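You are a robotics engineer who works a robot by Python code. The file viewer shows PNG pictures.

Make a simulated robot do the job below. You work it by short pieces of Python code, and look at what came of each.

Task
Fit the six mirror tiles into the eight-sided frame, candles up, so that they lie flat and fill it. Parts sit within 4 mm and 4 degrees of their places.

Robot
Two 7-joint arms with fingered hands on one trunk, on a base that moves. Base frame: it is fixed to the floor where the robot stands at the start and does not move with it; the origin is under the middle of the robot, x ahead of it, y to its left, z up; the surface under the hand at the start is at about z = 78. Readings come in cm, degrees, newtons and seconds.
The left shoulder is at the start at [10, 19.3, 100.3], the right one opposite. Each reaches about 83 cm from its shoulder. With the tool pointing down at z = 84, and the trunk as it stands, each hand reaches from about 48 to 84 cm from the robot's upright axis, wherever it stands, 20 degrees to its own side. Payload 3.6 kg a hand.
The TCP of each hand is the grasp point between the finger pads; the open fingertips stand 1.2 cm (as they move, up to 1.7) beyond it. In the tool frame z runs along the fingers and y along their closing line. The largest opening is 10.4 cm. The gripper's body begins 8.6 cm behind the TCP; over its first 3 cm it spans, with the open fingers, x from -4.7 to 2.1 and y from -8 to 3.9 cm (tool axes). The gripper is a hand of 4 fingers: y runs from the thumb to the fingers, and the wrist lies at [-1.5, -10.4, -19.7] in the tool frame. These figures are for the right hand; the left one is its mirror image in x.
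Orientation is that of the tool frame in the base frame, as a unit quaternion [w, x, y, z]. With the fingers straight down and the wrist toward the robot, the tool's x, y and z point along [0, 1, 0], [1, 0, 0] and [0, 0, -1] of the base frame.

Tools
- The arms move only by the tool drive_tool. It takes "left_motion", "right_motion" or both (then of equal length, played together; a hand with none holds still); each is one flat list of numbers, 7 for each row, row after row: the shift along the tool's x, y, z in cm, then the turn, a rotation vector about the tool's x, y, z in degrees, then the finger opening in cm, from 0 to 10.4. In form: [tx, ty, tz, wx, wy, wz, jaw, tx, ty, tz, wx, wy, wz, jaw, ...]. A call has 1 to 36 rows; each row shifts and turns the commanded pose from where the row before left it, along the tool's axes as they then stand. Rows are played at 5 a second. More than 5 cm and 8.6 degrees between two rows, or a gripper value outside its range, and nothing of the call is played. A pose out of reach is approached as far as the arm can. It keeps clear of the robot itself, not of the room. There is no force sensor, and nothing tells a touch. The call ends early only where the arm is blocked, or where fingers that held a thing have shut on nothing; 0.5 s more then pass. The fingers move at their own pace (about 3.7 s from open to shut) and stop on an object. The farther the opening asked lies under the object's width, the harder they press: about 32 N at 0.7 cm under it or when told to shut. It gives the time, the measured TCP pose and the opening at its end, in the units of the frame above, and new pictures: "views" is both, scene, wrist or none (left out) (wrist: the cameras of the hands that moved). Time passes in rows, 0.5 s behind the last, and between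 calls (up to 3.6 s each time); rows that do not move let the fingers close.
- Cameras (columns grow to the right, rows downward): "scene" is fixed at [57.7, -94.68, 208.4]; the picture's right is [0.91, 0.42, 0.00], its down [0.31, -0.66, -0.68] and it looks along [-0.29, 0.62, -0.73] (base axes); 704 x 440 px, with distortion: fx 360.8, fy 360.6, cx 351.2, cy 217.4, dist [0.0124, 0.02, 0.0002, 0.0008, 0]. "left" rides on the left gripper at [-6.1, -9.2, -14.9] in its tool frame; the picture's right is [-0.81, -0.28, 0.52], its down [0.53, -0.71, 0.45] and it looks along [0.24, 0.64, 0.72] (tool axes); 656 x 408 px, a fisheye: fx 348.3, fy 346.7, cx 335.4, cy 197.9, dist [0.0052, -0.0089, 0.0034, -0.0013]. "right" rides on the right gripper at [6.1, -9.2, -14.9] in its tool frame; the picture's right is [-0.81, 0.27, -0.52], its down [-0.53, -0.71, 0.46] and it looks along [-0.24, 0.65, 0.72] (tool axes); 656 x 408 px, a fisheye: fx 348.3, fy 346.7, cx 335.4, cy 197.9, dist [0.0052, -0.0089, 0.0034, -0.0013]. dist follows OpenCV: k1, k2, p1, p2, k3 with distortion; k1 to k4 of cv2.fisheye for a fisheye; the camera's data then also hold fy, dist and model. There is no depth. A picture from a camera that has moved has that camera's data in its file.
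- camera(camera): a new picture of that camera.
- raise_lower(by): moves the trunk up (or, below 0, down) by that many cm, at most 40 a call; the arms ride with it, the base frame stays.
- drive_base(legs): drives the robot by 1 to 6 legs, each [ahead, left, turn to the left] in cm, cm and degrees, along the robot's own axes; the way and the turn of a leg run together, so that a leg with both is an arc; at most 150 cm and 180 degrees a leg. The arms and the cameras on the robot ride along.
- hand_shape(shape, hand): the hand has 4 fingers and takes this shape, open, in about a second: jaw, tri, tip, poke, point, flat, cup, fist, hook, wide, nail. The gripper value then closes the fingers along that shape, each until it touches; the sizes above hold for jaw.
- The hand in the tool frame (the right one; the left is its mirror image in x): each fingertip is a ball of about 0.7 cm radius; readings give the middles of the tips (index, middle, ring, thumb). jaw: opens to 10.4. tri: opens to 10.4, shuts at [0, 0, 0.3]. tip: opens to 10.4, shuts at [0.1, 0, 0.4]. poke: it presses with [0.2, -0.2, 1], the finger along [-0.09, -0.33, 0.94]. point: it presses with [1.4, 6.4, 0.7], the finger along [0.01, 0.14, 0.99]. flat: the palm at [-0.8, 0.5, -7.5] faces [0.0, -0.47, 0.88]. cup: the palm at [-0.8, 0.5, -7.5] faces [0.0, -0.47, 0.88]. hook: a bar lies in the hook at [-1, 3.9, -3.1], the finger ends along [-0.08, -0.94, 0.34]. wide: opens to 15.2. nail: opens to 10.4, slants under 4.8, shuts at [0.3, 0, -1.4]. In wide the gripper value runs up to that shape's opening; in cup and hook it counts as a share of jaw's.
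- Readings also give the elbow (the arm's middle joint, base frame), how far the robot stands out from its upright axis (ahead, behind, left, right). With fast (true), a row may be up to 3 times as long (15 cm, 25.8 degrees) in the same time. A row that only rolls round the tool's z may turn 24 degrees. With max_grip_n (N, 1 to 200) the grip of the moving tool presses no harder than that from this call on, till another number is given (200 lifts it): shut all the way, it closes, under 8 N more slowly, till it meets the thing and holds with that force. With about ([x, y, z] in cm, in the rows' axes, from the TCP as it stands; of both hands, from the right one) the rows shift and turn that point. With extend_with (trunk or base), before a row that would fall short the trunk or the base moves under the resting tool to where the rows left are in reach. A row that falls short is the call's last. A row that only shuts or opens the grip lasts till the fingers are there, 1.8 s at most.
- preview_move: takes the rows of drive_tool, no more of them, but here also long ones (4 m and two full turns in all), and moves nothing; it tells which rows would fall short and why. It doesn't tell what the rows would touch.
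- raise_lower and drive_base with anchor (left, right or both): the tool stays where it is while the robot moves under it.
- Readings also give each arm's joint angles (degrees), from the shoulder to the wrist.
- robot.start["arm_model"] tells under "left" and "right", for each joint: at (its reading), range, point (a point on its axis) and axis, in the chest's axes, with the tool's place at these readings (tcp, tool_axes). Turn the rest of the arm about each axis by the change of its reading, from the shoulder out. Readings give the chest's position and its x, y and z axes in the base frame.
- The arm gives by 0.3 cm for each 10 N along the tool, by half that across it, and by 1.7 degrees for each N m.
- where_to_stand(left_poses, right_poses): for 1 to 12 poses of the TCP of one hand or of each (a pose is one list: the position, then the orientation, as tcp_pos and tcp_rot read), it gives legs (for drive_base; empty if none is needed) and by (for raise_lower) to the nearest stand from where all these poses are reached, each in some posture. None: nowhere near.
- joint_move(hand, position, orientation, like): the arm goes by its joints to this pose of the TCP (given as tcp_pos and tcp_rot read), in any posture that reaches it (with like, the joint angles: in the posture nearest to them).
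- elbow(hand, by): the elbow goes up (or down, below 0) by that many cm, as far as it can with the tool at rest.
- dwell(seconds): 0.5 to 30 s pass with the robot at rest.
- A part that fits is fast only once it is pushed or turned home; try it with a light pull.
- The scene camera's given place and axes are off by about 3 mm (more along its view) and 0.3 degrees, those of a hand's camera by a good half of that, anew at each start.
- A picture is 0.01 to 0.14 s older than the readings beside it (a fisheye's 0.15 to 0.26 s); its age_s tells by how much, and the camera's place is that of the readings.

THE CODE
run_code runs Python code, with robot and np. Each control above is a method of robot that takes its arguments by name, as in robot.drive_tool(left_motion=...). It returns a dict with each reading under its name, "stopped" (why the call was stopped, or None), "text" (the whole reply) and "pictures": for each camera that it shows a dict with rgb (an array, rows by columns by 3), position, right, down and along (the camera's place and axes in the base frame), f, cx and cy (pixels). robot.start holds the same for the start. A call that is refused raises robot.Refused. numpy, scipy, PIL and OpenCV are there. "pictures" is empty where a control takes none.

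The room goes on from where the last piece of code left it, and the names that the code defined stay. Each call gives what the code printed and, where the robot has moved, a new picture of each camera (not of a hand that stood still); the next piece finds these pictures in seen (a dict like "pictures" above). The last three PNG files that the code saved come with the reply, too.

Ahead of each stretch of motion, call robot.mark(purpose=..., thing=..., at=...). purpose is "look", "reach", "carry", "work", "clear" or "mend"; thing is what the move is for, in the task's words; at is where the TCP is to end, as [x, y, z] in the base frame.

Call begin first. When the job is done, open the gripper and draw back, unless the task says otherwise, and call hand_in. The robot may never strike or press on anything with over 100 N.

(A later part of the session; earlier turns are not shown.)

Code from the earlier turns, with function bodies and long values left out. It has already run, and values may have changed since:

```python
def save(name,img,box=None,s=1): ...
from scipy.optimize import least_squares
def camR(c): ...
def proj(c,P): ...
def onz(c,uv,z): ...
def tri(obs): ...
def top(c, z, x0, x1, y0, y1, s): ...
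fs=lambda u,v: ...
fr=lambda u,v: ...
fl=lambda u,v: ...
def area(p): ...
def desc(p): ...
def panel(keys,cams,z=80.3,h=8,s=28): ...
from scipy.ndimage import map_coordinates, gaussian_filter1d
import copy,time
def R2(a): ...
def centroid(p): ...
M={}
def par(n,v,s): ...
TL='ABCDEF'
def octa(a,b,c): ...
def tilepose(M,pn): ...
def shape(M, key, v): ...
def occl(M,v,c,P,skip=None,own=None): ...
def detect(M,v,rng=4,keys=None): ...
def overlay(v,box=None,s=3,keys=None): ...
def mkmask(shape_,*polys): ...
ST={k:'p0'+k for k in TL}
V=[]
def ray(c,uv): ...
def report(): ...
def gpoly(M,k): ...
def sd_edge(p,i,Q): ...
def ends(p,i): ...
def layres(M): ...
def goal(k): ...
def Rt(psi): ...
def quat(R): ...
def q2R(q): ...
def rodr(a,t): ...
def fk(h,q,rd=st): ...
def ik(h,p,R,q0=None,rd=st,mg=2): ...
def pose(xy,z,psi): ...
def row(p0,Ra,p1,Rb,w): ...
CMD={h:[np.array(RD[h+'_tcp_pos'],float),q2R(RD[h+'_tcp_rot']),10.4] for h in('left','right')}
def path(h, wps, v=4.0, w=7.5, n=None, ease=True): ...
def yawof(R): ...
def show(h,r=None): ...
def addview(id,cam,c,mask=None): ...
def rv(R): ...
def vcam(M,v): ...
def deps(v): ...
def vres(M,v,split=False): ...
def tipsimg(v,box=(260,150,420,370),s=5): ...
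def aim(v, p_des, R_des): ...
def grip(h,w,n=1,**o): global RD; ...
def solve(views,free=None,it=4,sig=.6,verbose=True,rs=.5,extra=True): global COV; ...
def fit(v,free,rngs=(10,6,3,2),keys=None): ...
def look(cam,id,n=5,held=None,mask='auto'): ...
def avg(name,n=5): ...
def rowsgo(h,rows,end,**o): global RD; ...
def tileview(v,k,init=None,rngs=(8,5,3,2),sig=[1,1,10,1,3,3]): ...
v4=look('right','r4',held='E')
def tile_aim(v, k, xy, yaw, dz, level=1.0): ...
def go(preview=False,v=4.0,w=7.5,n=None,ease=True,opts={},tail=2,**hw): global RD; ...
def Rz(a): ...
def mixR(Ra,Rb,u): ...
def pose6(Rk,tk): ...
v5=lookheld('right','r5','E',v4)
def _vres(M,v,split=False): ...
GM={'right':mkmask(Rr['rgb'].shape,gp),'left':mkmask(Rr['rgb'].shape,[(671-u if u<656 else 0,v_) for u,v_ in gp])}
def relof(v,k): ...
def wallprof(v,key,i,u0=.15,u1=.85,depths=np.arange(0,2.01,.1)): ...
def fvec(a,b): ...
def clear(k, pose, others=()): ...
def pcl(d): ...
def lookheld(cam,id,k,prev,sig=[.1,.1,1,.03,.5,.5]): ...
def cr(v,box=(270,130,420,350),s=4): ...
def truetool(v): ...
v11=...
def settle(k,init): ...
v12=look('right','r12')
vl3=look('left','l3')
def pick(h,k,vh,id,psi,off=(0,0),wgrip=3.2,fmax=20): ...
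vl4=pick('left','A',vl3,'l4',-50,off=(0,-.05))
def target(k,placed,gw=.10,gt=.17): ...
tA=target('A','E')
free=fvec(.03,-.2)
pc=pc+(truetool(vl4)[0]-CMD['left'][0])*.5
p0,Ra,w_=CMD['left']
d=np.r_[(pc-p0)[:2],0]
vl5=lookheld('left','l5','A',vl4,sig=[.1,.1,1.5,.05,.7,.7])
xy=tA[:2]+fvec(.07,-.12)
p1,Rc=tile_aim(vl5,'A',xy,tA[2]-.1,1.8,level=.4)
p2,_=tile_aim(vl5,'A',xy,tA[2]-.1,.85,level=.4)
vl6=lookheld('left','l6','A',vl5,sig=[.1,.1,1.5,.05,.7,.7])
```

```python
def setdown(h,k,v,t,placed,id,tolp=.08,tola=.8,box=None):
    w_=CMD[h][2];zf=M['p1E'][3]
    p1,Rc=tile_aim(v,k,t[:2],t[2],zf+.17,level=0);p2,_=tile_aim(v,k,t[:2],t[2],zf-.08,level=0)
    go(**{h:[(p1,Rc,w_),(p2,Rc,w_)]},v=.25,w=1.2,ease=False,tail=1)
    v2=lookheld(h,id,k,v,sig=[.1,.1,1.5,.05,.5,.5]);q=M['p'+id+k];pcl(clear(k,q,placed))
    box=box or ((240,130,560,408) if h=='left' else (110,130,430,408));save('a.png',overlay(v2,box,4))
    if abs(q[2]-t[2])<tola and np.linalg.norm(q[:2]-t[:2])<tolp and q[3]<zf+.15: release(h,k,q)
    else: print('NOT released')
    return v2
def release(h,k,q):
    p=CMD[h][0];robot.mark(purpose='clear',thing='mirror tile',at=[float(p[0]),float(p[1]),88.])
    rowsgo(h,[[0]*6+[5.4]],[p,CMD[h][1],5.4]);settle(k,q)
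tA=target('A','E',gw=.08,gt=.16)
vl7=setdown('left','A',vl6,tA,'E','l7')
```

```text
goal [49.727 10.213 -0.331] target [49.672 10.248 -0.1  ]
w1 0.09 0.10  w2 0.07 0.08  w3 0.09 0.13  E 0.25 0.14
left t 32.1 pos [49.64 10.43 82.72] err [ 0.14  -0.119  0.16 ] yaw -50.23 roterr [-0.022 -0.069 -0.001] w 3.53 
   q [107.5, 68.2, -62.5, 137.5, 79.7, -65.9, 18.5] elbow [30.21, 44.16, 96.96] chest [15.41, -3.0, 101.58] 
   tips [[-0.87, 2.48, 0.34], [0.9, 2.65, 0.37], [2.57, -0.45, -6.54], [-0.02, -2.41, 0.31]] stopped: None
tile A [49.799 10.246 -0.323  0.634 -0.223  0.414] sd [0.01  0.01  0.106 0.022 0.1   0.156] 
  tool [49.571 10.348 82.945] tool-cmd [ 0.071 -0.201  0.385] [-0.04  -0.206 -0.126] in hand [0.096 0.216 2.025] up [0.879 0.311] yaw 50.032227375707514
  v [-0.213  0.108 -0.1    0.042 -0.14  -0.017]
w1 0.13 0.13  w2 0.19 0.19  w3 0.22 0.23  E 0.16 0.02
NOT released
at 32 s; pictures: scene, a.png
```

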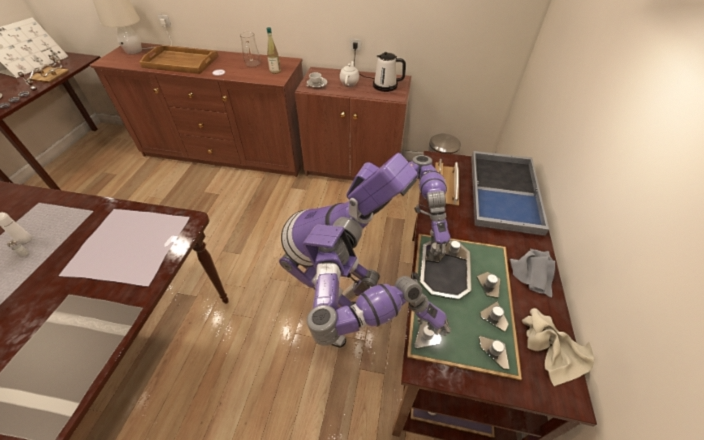

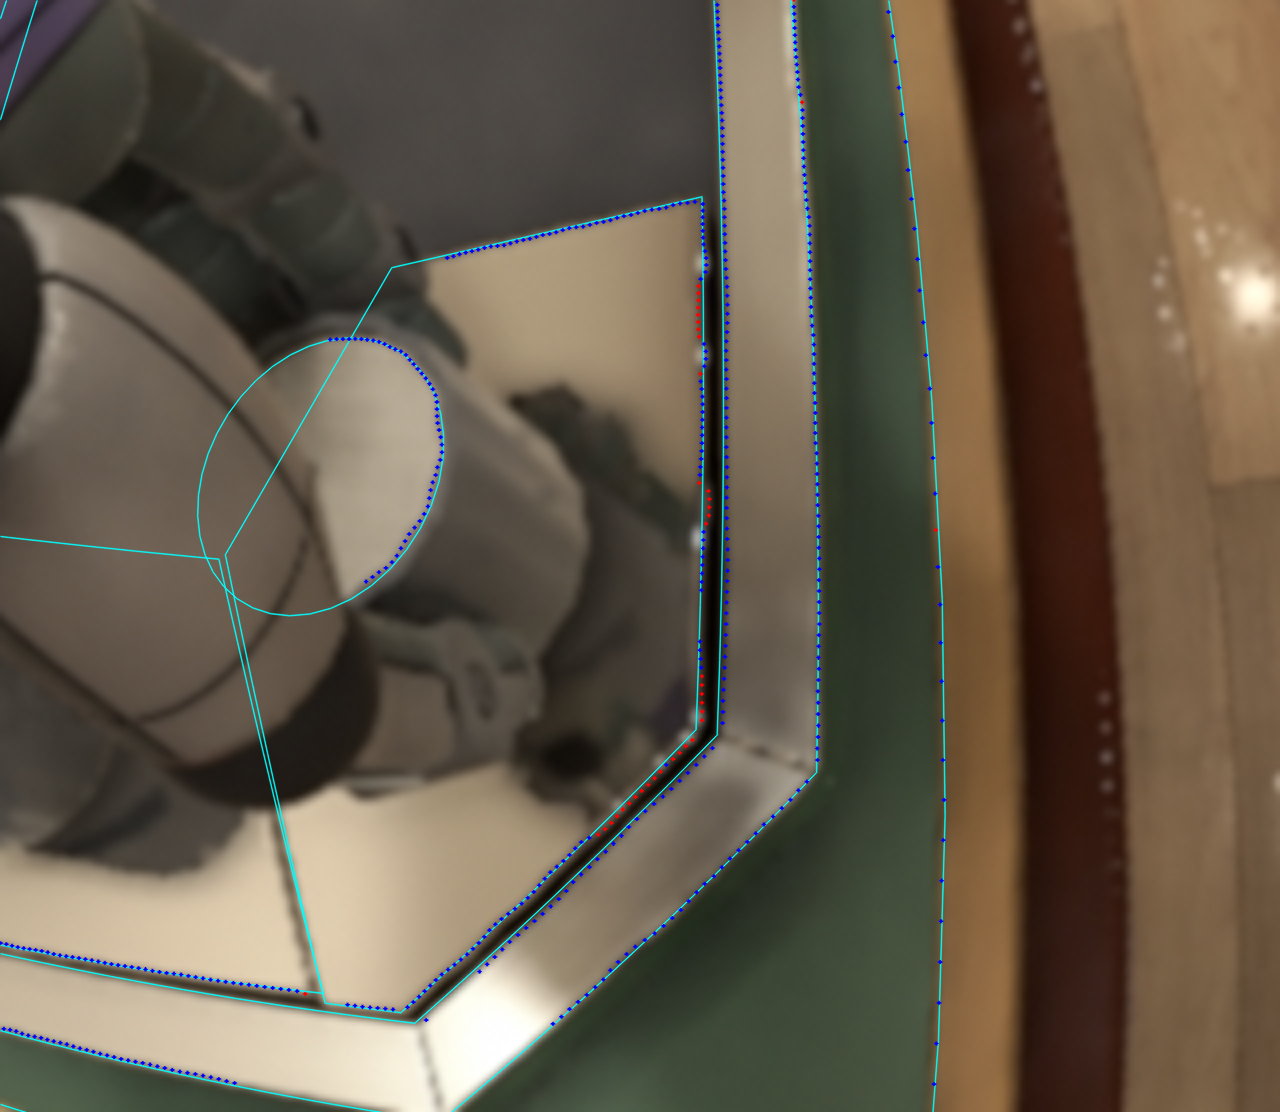

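```python
def nudge(h,k,v,t,placed,id,dz=.1,gain=1.,tolp=.08,tola=.8,rel=True):
    q=M[v['st'][k]];tt=q[:3]+gain*(t-q[:3]);p2,Rc=tile_aim(v,k,tt[:2],tt[2],q[3]+dz,level=0)
    go(**{h:[(p2,Rc,CMD[h][2])]},v=.25,w=1.2,ease=False,tail=1)
    v2=lookheld(h,id,k,v,sig=[.1,.1,1.5,.05,.5,.5]);q=M['p'+id+k];pcl(clear(k,q,placed))
    save('a.png',overlay(v2,(240,130,560,408) if h=='left' else (110,130,430,408),4))
    if rel and abs(q[2]-t[2])<tola and np.linalg.norm(q[:2]-t[:2])<tolp and q[3]<M['p1E'][3]+.17: release(h,k,q)
    else: print('NOT released')
    return v2
vl8=nudge('left','A',vl7,tA,'E','l8',gain=.8)
```

```text
left t 32.6 pos [49.58 10.31 82.76] err [ 0.182 -0.24   0.1  ] yaw -50.38 roterr [-0.131 -0.109 -0.326] w 3.53 
   q [107.5, 68.4, -62.4, 137.7, 79.9, -65.9, 18.5] elbow [30.21, 44.16, 96.96] chest [15.42, -2.99, 101.58] 
   tips [[-0.87, 2.48, 0.34], [0.9, 2.65, 0.37], [2.57, -0.45, -6.54], [-0.02, -2.41, 0.31]] stopped: None
tile A [49.808 10.237 -0.203  0.613 -0.267  0.526] sd [0.01  0.01  0.105 0.022 0.1   0.154] 
  tool [49.534 10.33  82.928] tool-cmd [ 0.136 -0.22   0.268] [ 0.004 -0.231 -0.252] in hand [0.135 0.239 2.029] up [1.04  0.329] yaw 50.09975198761096
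  v [-0.246 -0.016 -0.015  0.032 -0.288 -0.047]
w1 0.14 0.14  w2 0.20 0.20  w3 0.22 0.25  E 0.16 0.03
NOT released
at 33 s; pictures: scene, a.png
```

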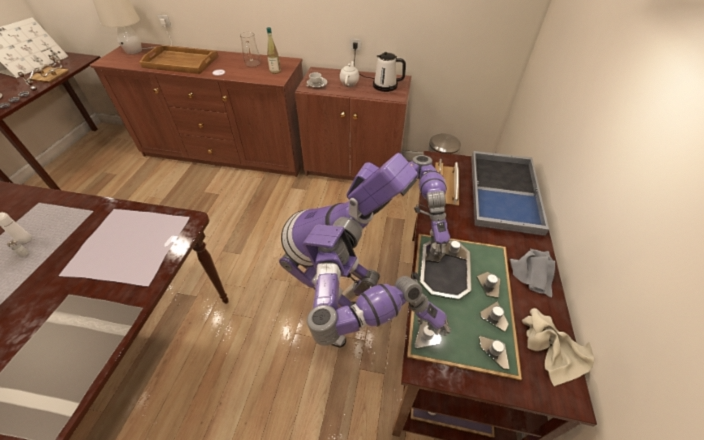

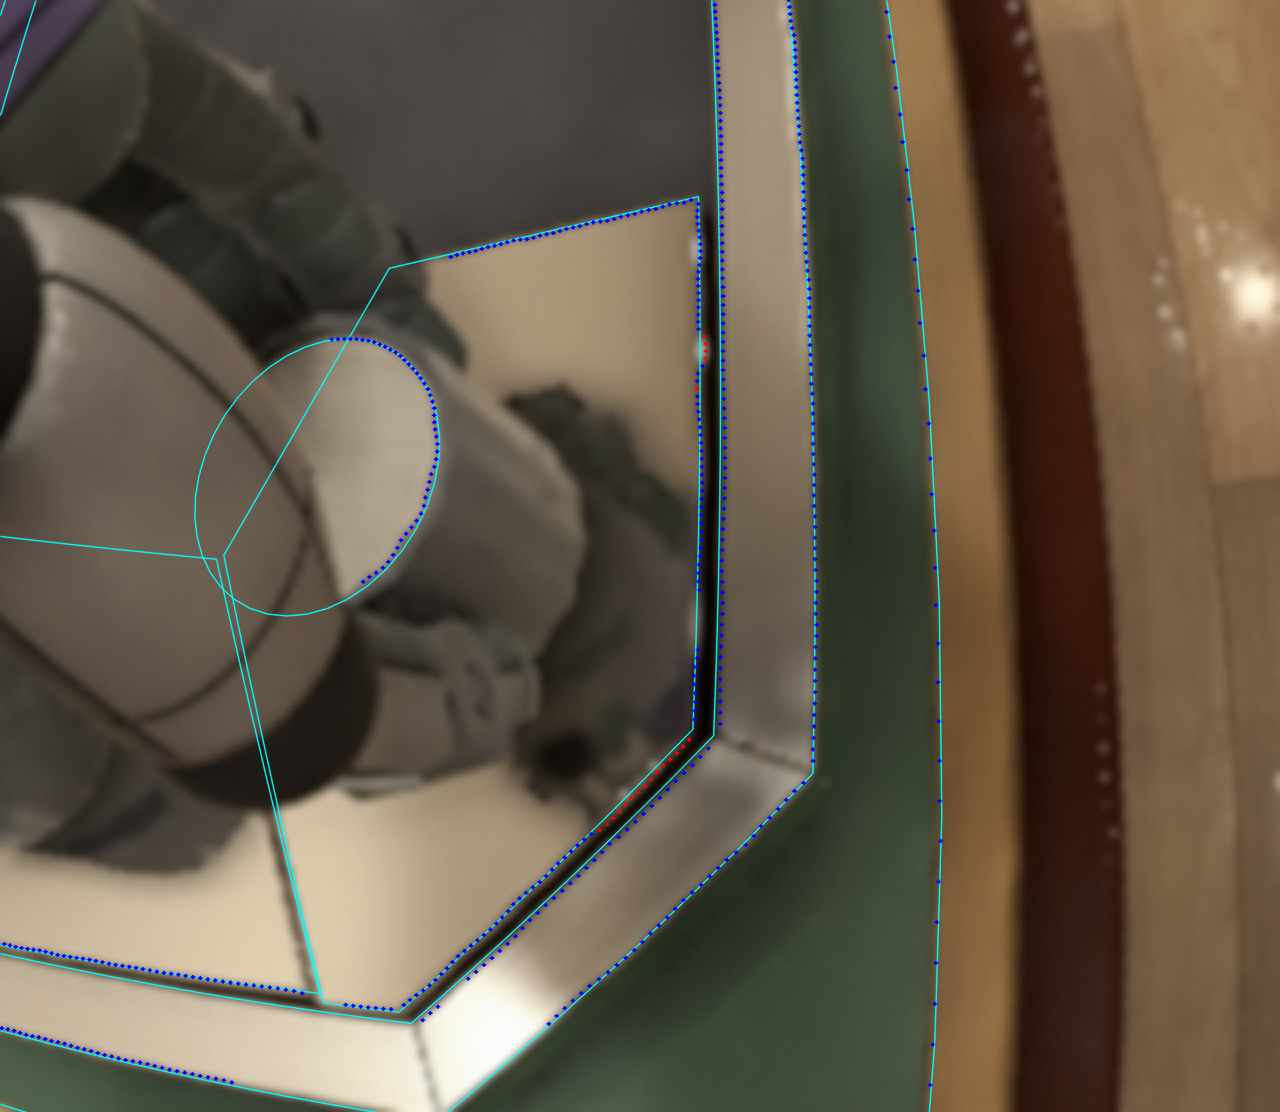

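```python
release('left','A',M['pl8A'])
for x in (vl6,vl7): V[:]=[y for y in V if y is not x]
vl8['st']['A']='p1A'
pB=M['p0B'][:2];p0,Ra,_=CMD['left']
robot.mark(purpose='reach',thing='mirror tile',at=[*map(float,pB),82.2])
go(left=[(p0+[0,0,4.2],Ra,5.6),([54,9.3,89.7],Ra,6.2),([69,5.7,89.7],Rt(-55),6.2),([*(pB+[0,.15]),86.8],Rt(-55),6.2)])
vl9=look('left','l9');p,R=truetool(vl9);print(p,M['p0B'],rv(R@Rt(-55).T),M['v_l9'])
save('a.png',overlay(vl9,s=2))
```

```text
left t 34.0 pos [49.41 10.29 82.61] err [ 0.012 -0.26  -0.05 ] yaw -50.38 roterr [-0.131 -0.109 -0.326] w 5.35 
   q [107.4, 68.4, -62.5, 137.8, 79.7, -65.8, 18.5] elbow [30.3, 44.08, 96.78] chest [15.41, -2.98, 101.58] 
   tips [[-0.88, 3.35, 0.41], [0.94, 3.48, 0.38], [2.46, -0.59, -5.58], [-0.03, -3.45, 0.33]] stopped: None
left t 36.7 pos [74.92  4.07 86.76] err [-0.001 -0.355 -0.04 ] yaw -55.20 roterr [-0.219 -0.069 -0.196] w 6.08 
   q [121.4, 25.6, -64.3, 65.2, 86.6, -72.9, -19.3] elbow [46.1, 27.58, 98.54] chest [15.42, -2.99, 101.55] 
   tips [[-0.85, 3.79, 0.44], [0.84, 3.75, 0.38], [2.54, -0.7, -5.59], [-0.02, -3.79, 0.31]] stopped: None
[74.854  4.122 86.987] [74.921  4.275  0.     0.     0.     0.   ] [-0.114 -0.099 -0.164] [-0.086  0.078 -0.1    0.046  0.022 -0.084]
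at 37 s; pictures: scene, left, a.png
```

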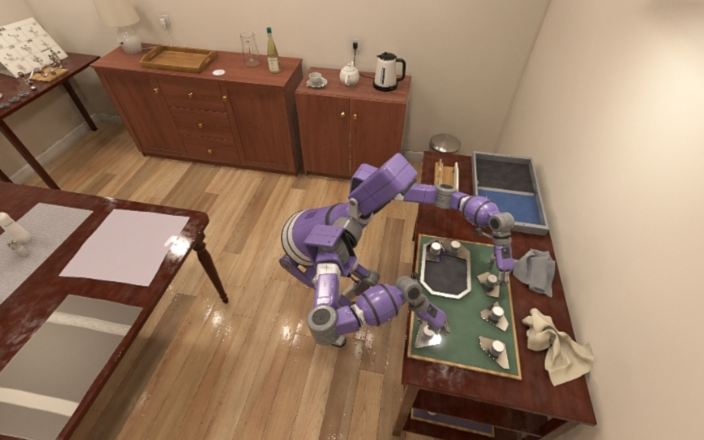

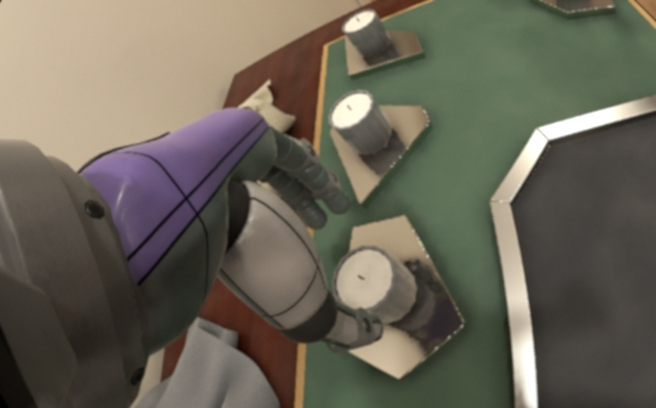

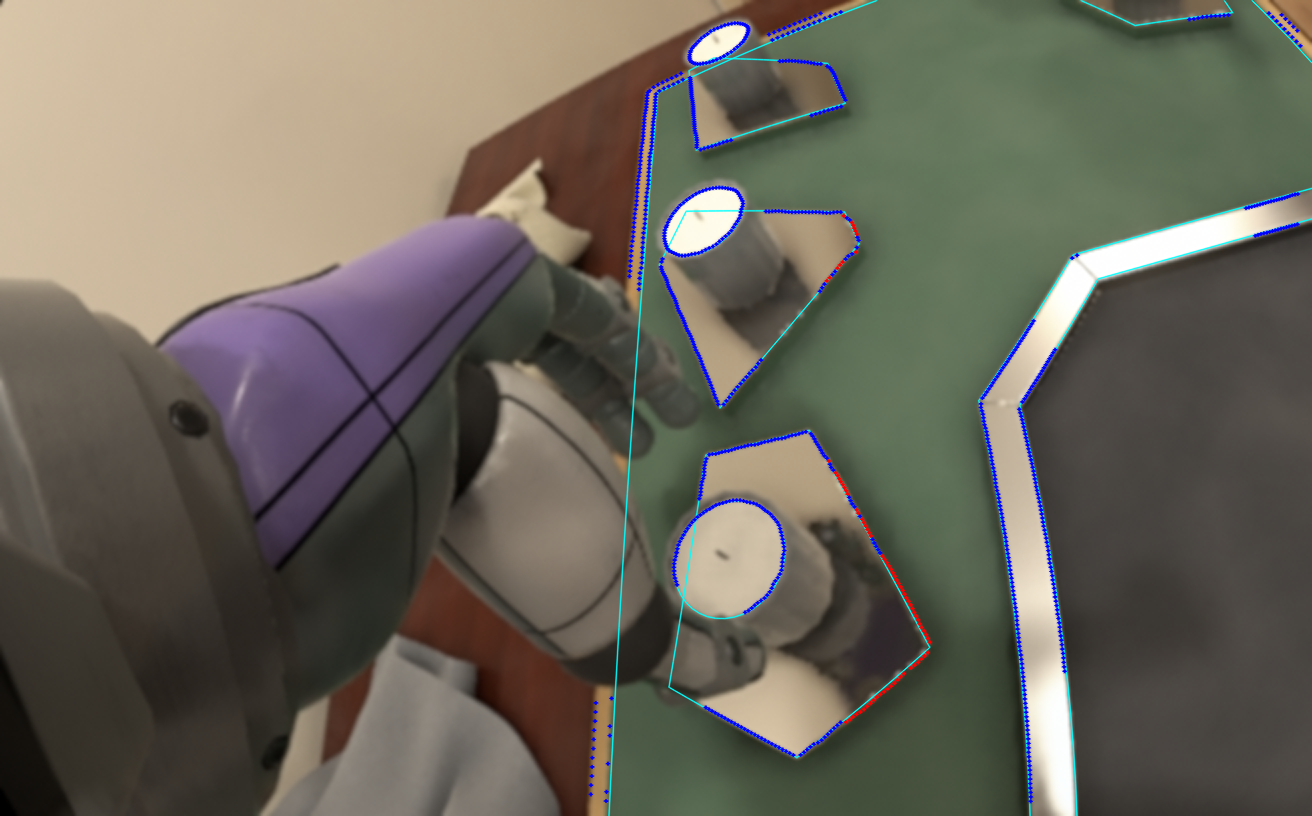

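```python
def detect(M,v,rng=4,keys=None):
    c=vcam(M,v);img=v['c']['rgb'].astype(np.float32)/255;lin=img[...,0]**2.2;H,W=lin.shape
    out={}
    for key in keys or v.get('keys') or ['mat_in','mat_out','fr_in','fr_out']+['t'+k for k in v['st']]+['w'+k for k in v['st']]:
        R,t,p=shape(M,key,v);dist=np.linalg.norm(t-c['position']);step=dist/350*(5 if key[0]=='m' else 2)
        if key[0]=='w':
            a=np.arange(0,2*np.pi,step/p);N=np.c_[np.cos(a),np.sin(a)];Q=N*p;I=np.zeros(len(a),int)
        else:
            Q=[];N=[];I=[]
            for i in range(len(p)):
                e=p[(i+1)%len(p)]-p[i];L=np.linalg.norm(e);e=e/L;mg=min(dist/350*2.5,L*.45)
                for s in np.linspace(mg,L-mg,max(1,int((L-2*mg)/step)+1)): Q.append(p[i]+e*s);N.append([e[1],-e[0]]);I.append(i)
            Q,N,I=map(np.array,(Q,N,I))
        P=Q@R[:,:2].T+t;N3=N@R[:,:2].T;T3=np.cross(R[:,2],N3)
        uv=proj(c,P);tt=proj(c,P+.01*T3)-uv;tt/=np.linalg.norm(tt,axis=1,keepdims=True)
        nn=np.c_[tt[:,1],-tt[:,0]];sc=((proj(c,P+.01*N3)-uv)*nn).sum(1)/.01;nn*=np.sign(sc)[:,None];sc=abs(sc)
        sg=-1 if key in('mat_in','fr_in') else 1
        face=((c['position']-P)*N3).sum(1)*sg/np.linalg.norm(c['position']-P,axis=1)
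        ok=(uv[:,0]>6)&(uv[:,0]<W-7)&(uv[:,1]>6)&(uv[:,1]<H-7)&(((P-c['position'])@c['along'])>1)
        ok&=~occl(M,v,c,P,skip=key[1] if key[0]=='w' else None,own=key[1] if key[0]=='t' else None)
        if key=='mat_out': ok&=face<0
        if v.get('mask') is not None: ok&=v['mask'][np.clip(uv[:,1],0,H-1).astype(int),np.clip(uv[:,0],0,W-1).astype(int)]==0
        ss=np.arange(-rng-6,rng+3.01,.25);res=[]
        for j in np.where(ok)[0]:
            pts=uv[j]+ss[:,None]*nn[j]*sg
            pr=np.mean([map_coordinates(lin,[pts[:,1]+o*tt[j,1],pts[:,0]+o*tt[j,0]],order=1,mode='nearest') for o in(-.7,0,.7)],0)
            g=-gaussian_filter1d(pr,2,order=1);gg=g.copy();gg[abs(ss)>rng]=-9;m=np.argmax(gg)
            if abs(ss[m])>=rng or g[m]<=0: continue
            hi,lo=pr[m-9],pr[m+9]
            if hi<lo*1.35+.015: continue
            if key[0]!='w' and hi>.93: continue
            if key[0]=='t' and v['cam']!='scene':
                pk=pr[m-10:m].max();ins=pr[m-20:m-12].min()
                if pk-ins>.15*(pk-lo): continue
            w=np.clip(g[m-8:m+9]-.4*g[m],0,None);s0=(w*ss[m-8:m+9]).sum()/w.sum()
            res.append([*(uv[j]+s0*nn[j]*sg),I[j],sc[j],face[j],sg])
        if len(res):
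            res=np.array(res);out[key]=dict(uv=res[:,:2],i=res[:,2].astype(int),sc=res[:,3],face=res[:,4],sg=sg)
    v['obs']=out
def refit(n=1):
    for _ in range(n):
        for x in V: detect(M,x,2.5)
        solve(V,it=4,verbose=False)
    print('gap',M['gap'],'bev',M['bev'],'fr',M['fr'],'th',M['th'],M['b_left'],M['b_right'])
    pl=[k for k in TL if ST[k].startswith('p1')]
    for k in pl: print(k,M[ST[k]],goal(k));pcl(clear(k,M[ST[k]],pl))
t0=time.time(); refit(2); print(time.time()-t0)
tB=target('B','EA',gw=.10,gt=.14)
save('a.png',overlay(vl9,(280,150,600,408),4));save('b.png',overlay(vl8,(200,130,520,408),4));save('c.png',overlay(v11,(90,180,400,408),4))
```

```text
gap [0.18 0.24] bev [0.055 0.114 0.092 0.226] fr [56.26   4.797 13.91   8.852 13.533  4.038  1.319 80.711] th [80.275  3.826  1.84 ] [0.123] [0.058]
A [49.794 10.272 -0.077  0.623 -0.003  0.003] [49.718 10.221 -0.319]
w1 0.14 0.15  w2 0.20 0.22  w3 0.25 0.29  E 0.17 0.06
E [ 57.061  14.83  101.139   0.594  -0.017   0.005] [ 57.062  14.821 100.069]
w7 0.10 0.18  w0 0.11 0.19  w1 0.15 0.29  A 0.06 0.17
19.351600408554077
goal [58.559  7.527 89.972] target [58.582  7.642 90.563]
w7 0.12 0.16  A 0.16 0.20  E 0.20 0.12
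at 37 s; pictures: a.png, b.png, c.png
```

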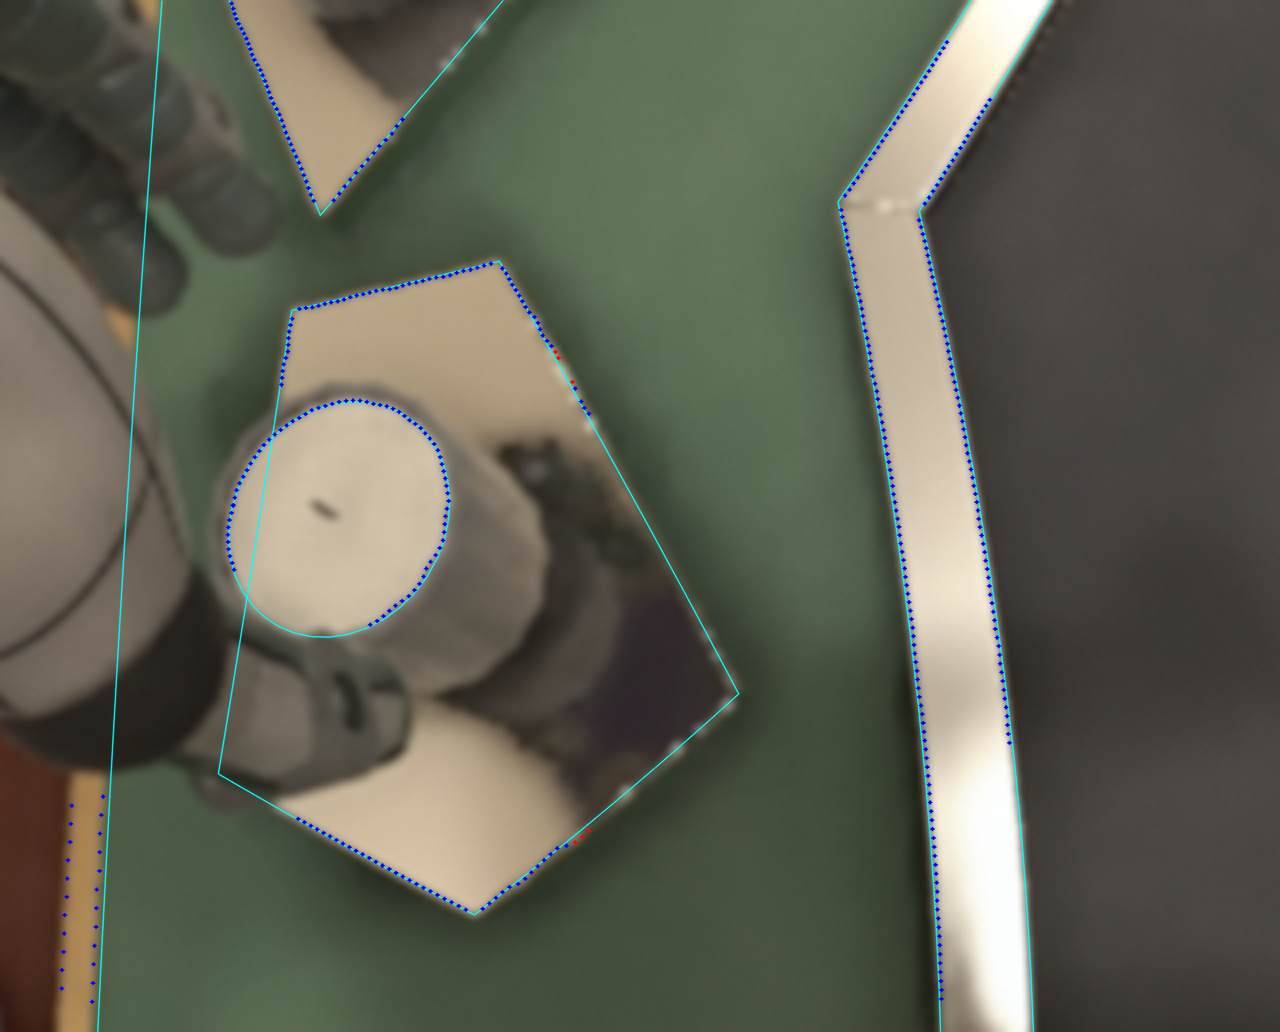

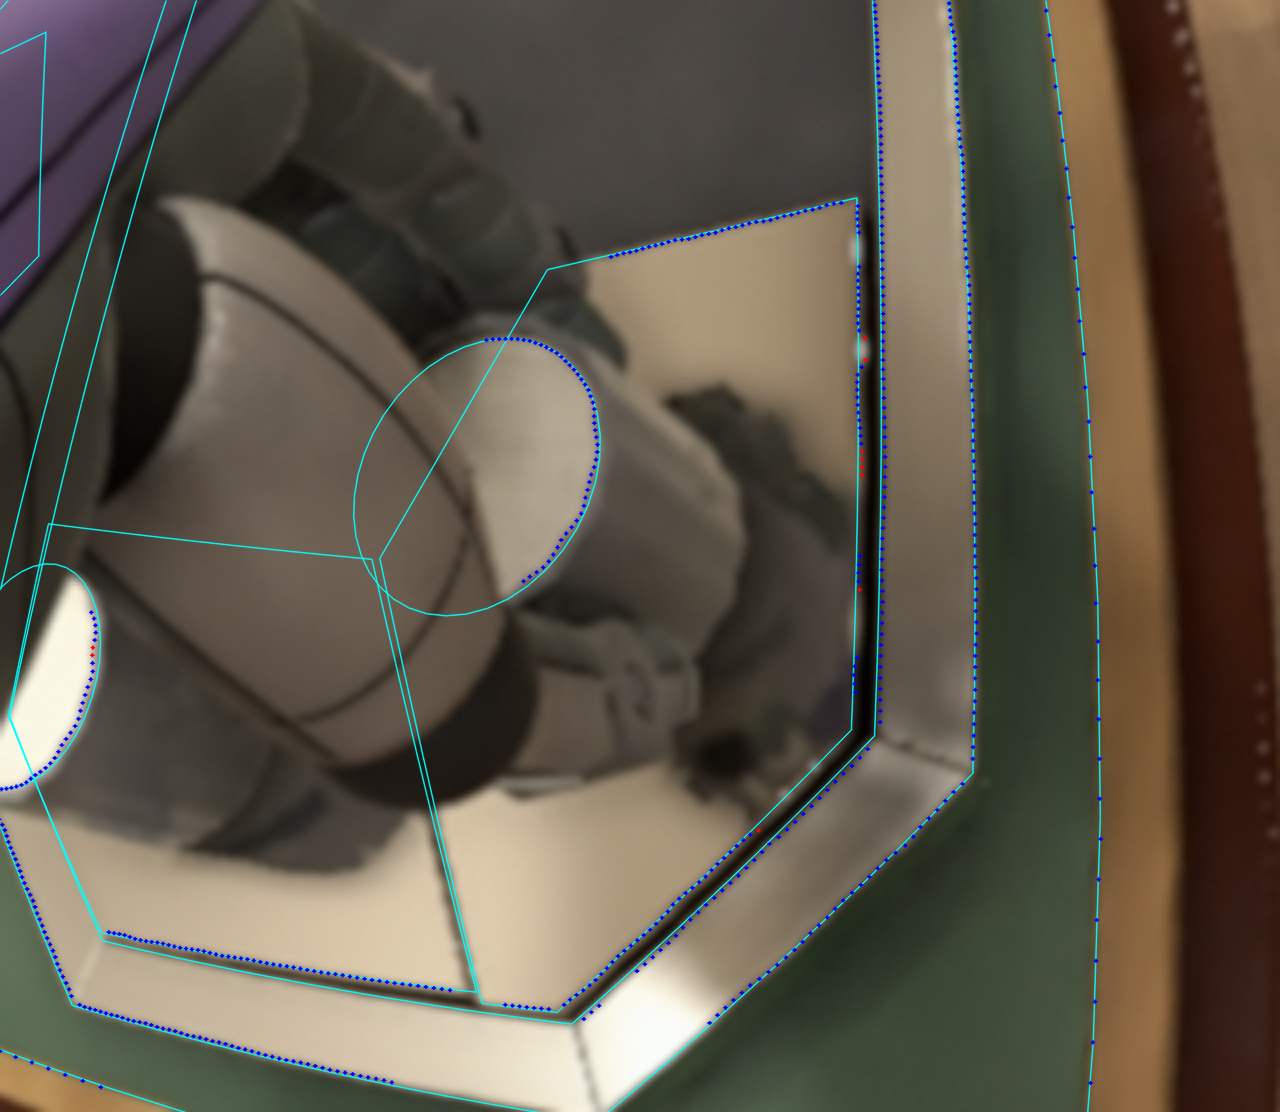

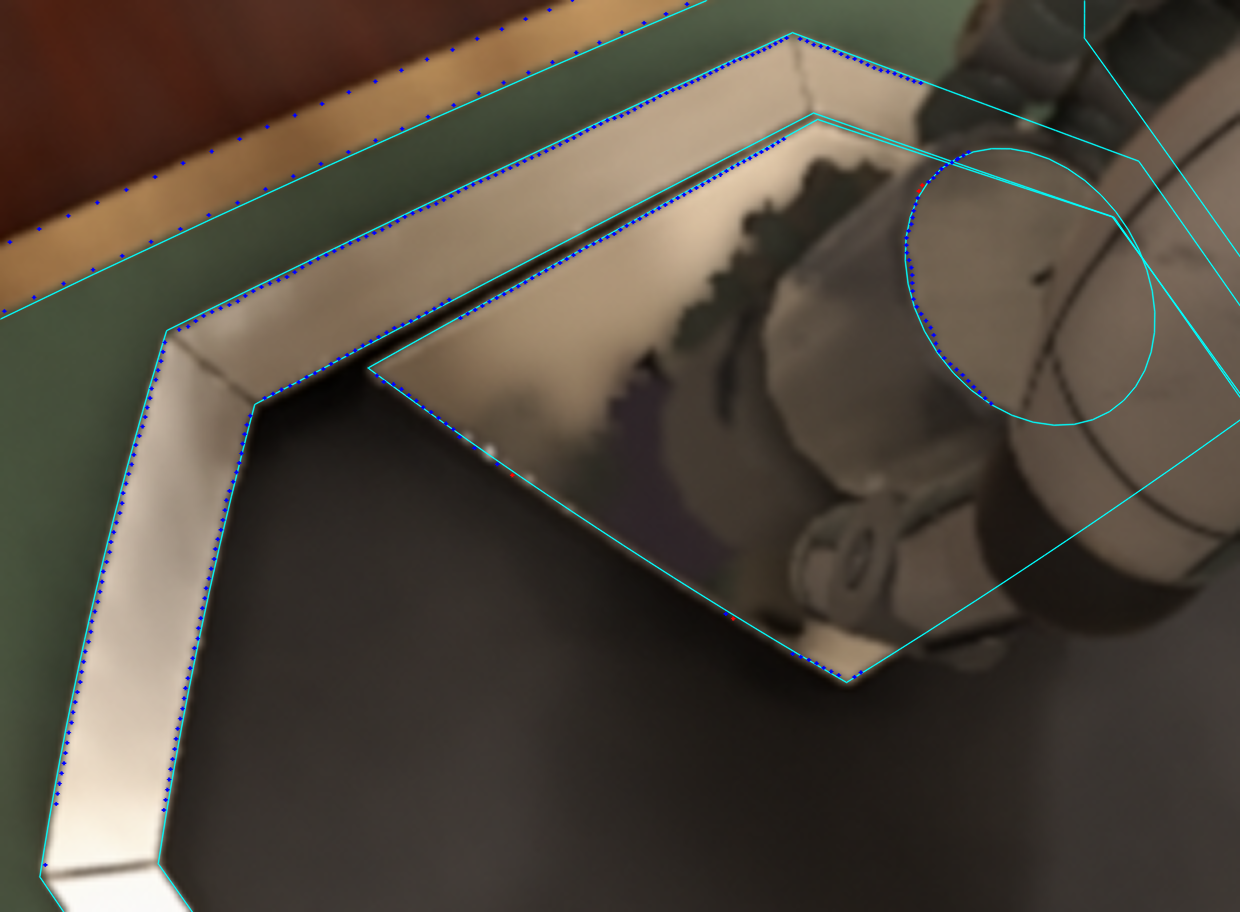

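```python
for x in (vl3,vl4,vl5,vl6,vl7,vl8):
    y=dict(x,st=dict(x['st']));par('ptmp',M['p1E'],[.3,.3,2,1e-3,1e-3,1e-3]);y['st']['E']='ptmp';detect(M,y,2.5);solve([y],free=['ptmp','v_'+x['id']],verbose=False);print(x['id'],M['ptmp'][:3],COV['ptmp'][:3])
del M['ptmp']
def latprof(v,key,i,u0=.15,u1=.85,offs=np.arange(-.4,.81,.05)):
    c=vcam(M,v);R,t,p=shape(M,key,v);e=p[(i+1)%len(p)]-p[i];n=R[:,:2]@np.array([e[1],-e[0]])/np.linalg.norm(e);Q=np.linspace(p[i]+e*u0,p[i]+e*u1,40)@R[:,:2].T+t
    g=v['c']['rgb'][...,0];out=[];d=c['position']-Q.mean(0)
    for o in offs: uv=proj(c,Q+n*o);out.append(map_coordinates(g,[uv[:,1],uv[:,0]],order=3).mean())
    return 'tan %5.2f '%(d@n/d[2])+' '.join('%3d'%x for x in out)
print(' '*17,' '.join('%3d'%round(x*100) for x in np.arange(-.4,.81,.05)))
for x,key,i,u in [(vl5,'tA',2,(.6,.95)),(vl5,'tA',1,(.72,.9)),(vl5,'tA',1,(.2,.55)),(vl5,'tA',5,(.65,.95)),(vl4,'tA',5,(.65,.95)),(vl6,'tA',5,(.65,.95)),(vl8,'tA',5,(.65,.95)),(vl4,'tA',3,(.1,.7)),(vl5,'tA',3,(.1,.7)),(v4,'tD',0,(.7,.95)),(v4,'tC',0,(.05,.35)),(v4,'tC',2,(.1,.6)),(v4,'tE',4,(.2,.8)),(v5,'tE',4,(.2,.8)),(v12,'tF',0,(.2,.8)),(v12,'tF',5,(.2,.8))]: print(x['id'].ljust(3),key,i,latprof(x,key,i,*u))
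save('a.png',np.hstack([x['c']['rgb'][310:400,280:380] for x in (vl5,vl6,vl8)]),s=6)
save('b.png',v12['c']['rgb'],(185,225,355,375),8)
```

```text
l3 [ 57.061  14.819 101.233] [0.006 0.008 0.117]
l4 [ 57.062  14.838 101.071] [0.004 0.007 0.096]
l5 [ 57.055  14.824 101.569] [0.013 0.008 0.158]
l6 [ 57.11   14.84  100.858] [0.024 0.01  0.128]
l7 [ 57.119  14.838 100.79 ] [0.029 0.012 0.129]
l8 [ 57.104  14.846 100.889] [0.015 0.009 0.132]
                  -40 -35 -30 -25 -20 -15 -10  -5   0   5  10  15  20  25  30  35  40  45  50  55  60  65  70  75  80
l5  tA 2 tan  0.36 144 143 142 141 139 135 131 129 124 116 106  99  96  92  84  71  56  43  36  40  55  80 107 128 140
l5  tA 1 tan  0.39  76  79  79  78  76  75  80  92 101 103  99  95  94  94  91  82  63  39  18   8   7   6   6  14  37
l5  tA 1 tan  0.39 169 169 169 169 169 167 162 149 128 100  72  52  44  43  42  39  31  22  16  14  15  15  22  48  94
l5  tA 5 tan -0.63 217 217 218 219 219 217 211 198 181 167 160 159 160 162 163 165 166 168 170 171 173 174 174 175 175
l4  tA 5 tan -0.63 205 205 205 206 206 202 192 172 142 109  83  69  65  65  66  67  67  68  69  70  71  71  72  73  73
l6  tA 5 tan -0.63 215 215 216 216 217 218 215 206 190 176 174 183 194 200 203 204 205 206 207 209 210 210 210 210 210
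l8  tA 5 tan -0.64 219 219 219 219 219 218 212 197 172 140 118 124 152 182 203 214 217 217 216 215 214 213 212 210 208
l4  tA 3 tan -0.67 184 184 185 185 184 180 170 155 135 116 101  93  89  89  89  89  89  90  90  91  91  92  92  93  93
l5  tA 3 tan -0.68 165 166 166 167 166 163 155 140 121  99  82  71  67  66  67  67  67  68  68  68  68  69  69  69  69
r4  tD 0 tan  0.91 129 129 129 132 138 147 154 155 147 128 103  80  64  56  53  53  53  52  52  51  50  50  52  54  58
r4  tC 0 tan  0.51 196 196 196 196 197 198 196 182 153 120  88  69  64  62  61  60  59  59  59  61  63  65  67  68  71
r4  tC 2 tan -0.28 176 176 177 177 177 177 171 154 125  97  81  77  76  77  77  78  78  79  79  80  81  81  82  82  83
r4  tE 4 tan -0.17 115 115 115 116 116 119 121 115  96  72  58  55  55  56  57  58  60  61  62  63  65  66  67  68  70
r5  tE 4 tan -0.18 198 198 198 199 199 200 198 187 166 151 148 151 154 155 157 159 161 164 167 170 173 175 176 177 177
r12 tF 0 tan  0.08 138 138 138 138 140 145 150 145 124  96  77  72  73  75  75  76  77  78  80  81  82  83  84  85  86
r12 tF 5 tan -0.36 180 181 181 182 183 180 172 155 133 111  95  87  84  84  85  86  86  87  88  88  89  90  90  91  91
at 37 s; pictures: a.png, b.png
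```

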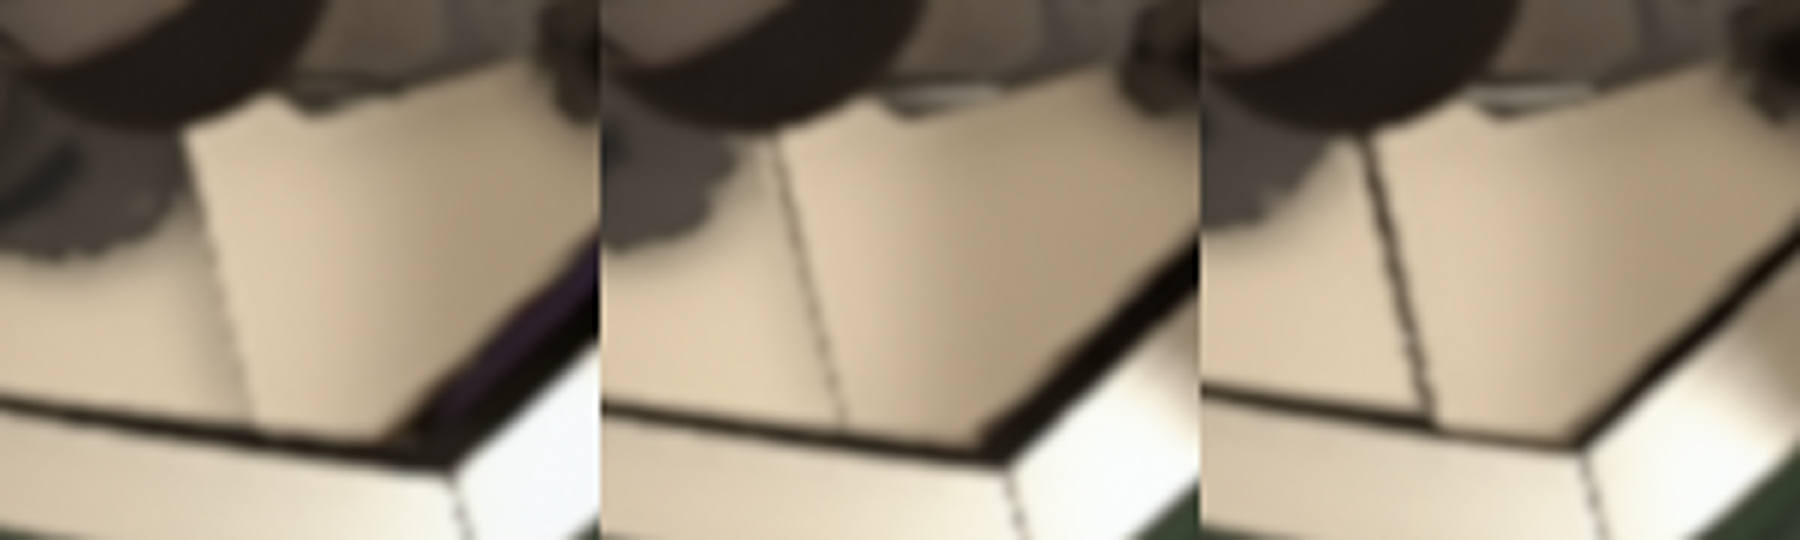

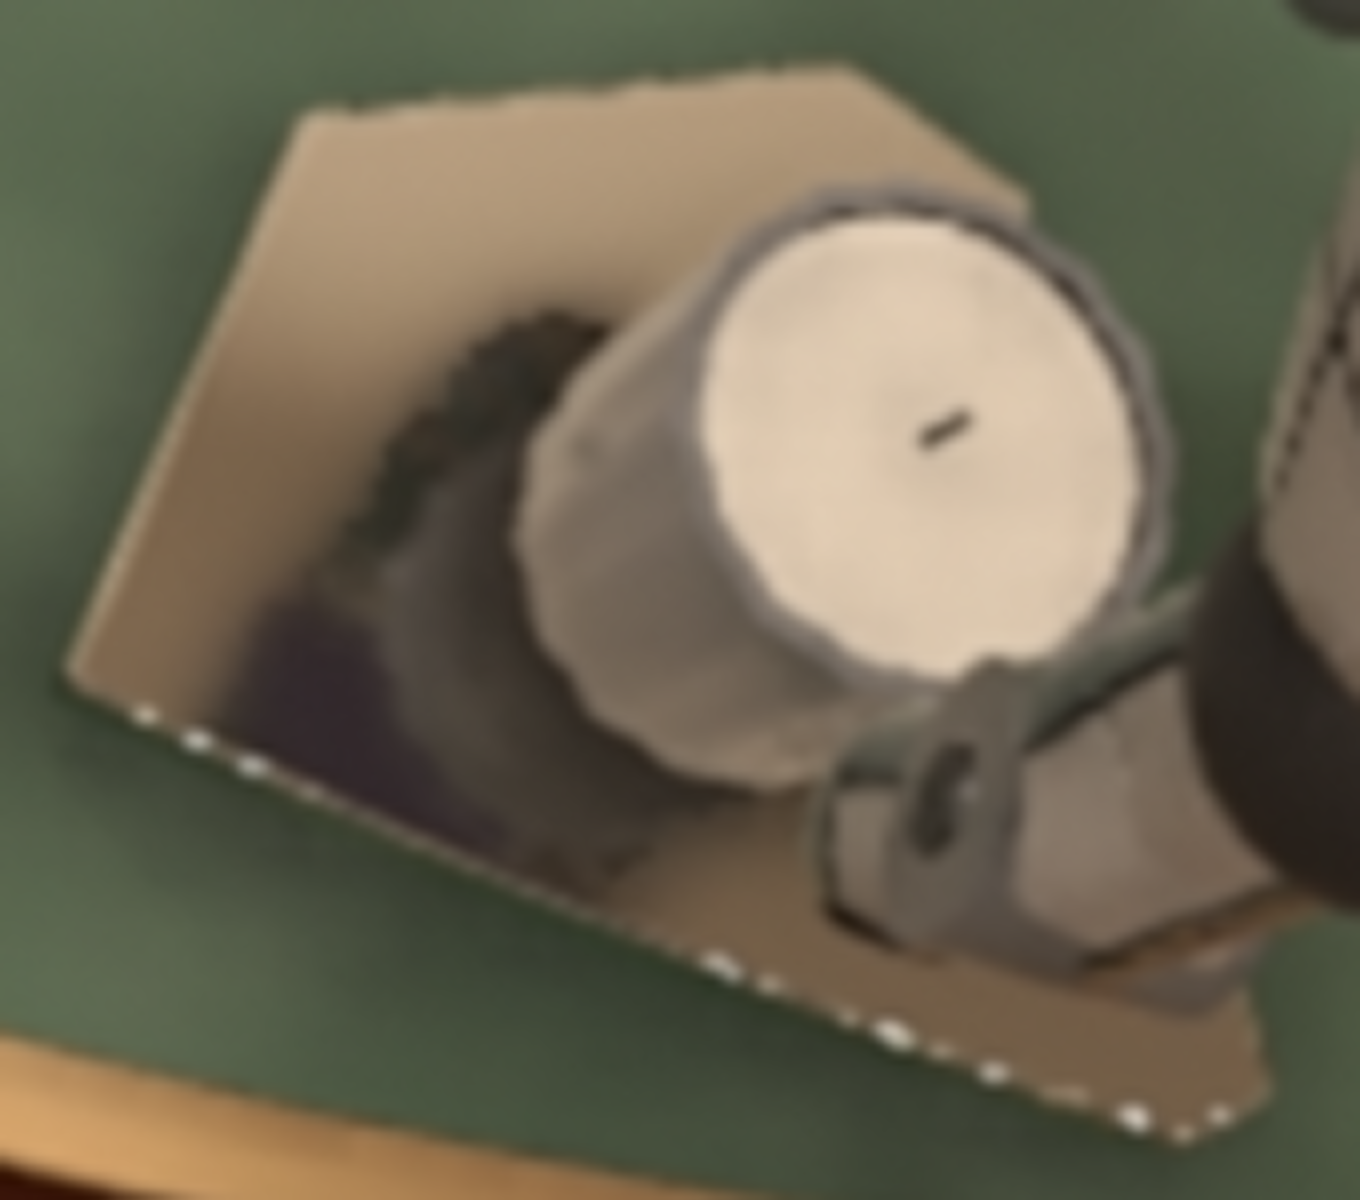

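```python
vl10=pick('left','B',vl9,'l10',-55,off=(.08,.17));save('a.png',overlay(vl10,(280,150,600,408),4))
```

```text
left t 39.5 pos [74.99  4.51 82.11] err [ 0.136 -0.225  0.078] yaw -55.20 roterr [-0.301 -0.247 -0.373] w 3.35 
   q [117.3, 27.2, -66.5, 66.9, 86.1, -68.0, -20.4] elbow [45.49, 28.24, 96.08] chest [15.43, -2.99, 101.5] 
   tips [[-0.84, 2.4, 0.34], [0.9, 2.39, 0.36], [2.56, -0.66, -6.43], [-0.04, -2.5, 0.31]] stopped: None
tile B [74.829  4.434 -0.246  0.002  0.008  0.013] sd [0.007 0.01  0.106 0.009 0.044 0.046] 
  tool [74.83   4.498 82.262] tool-cmd [-0.024 -0.237  0.23 ] [-0.276 -0.21  -0.305] in hand [-0.038  0.045  1.985] up [0.031 0.225] yaw 54.881527343939766
at 40 s; pictures: scene, left, a.png
```

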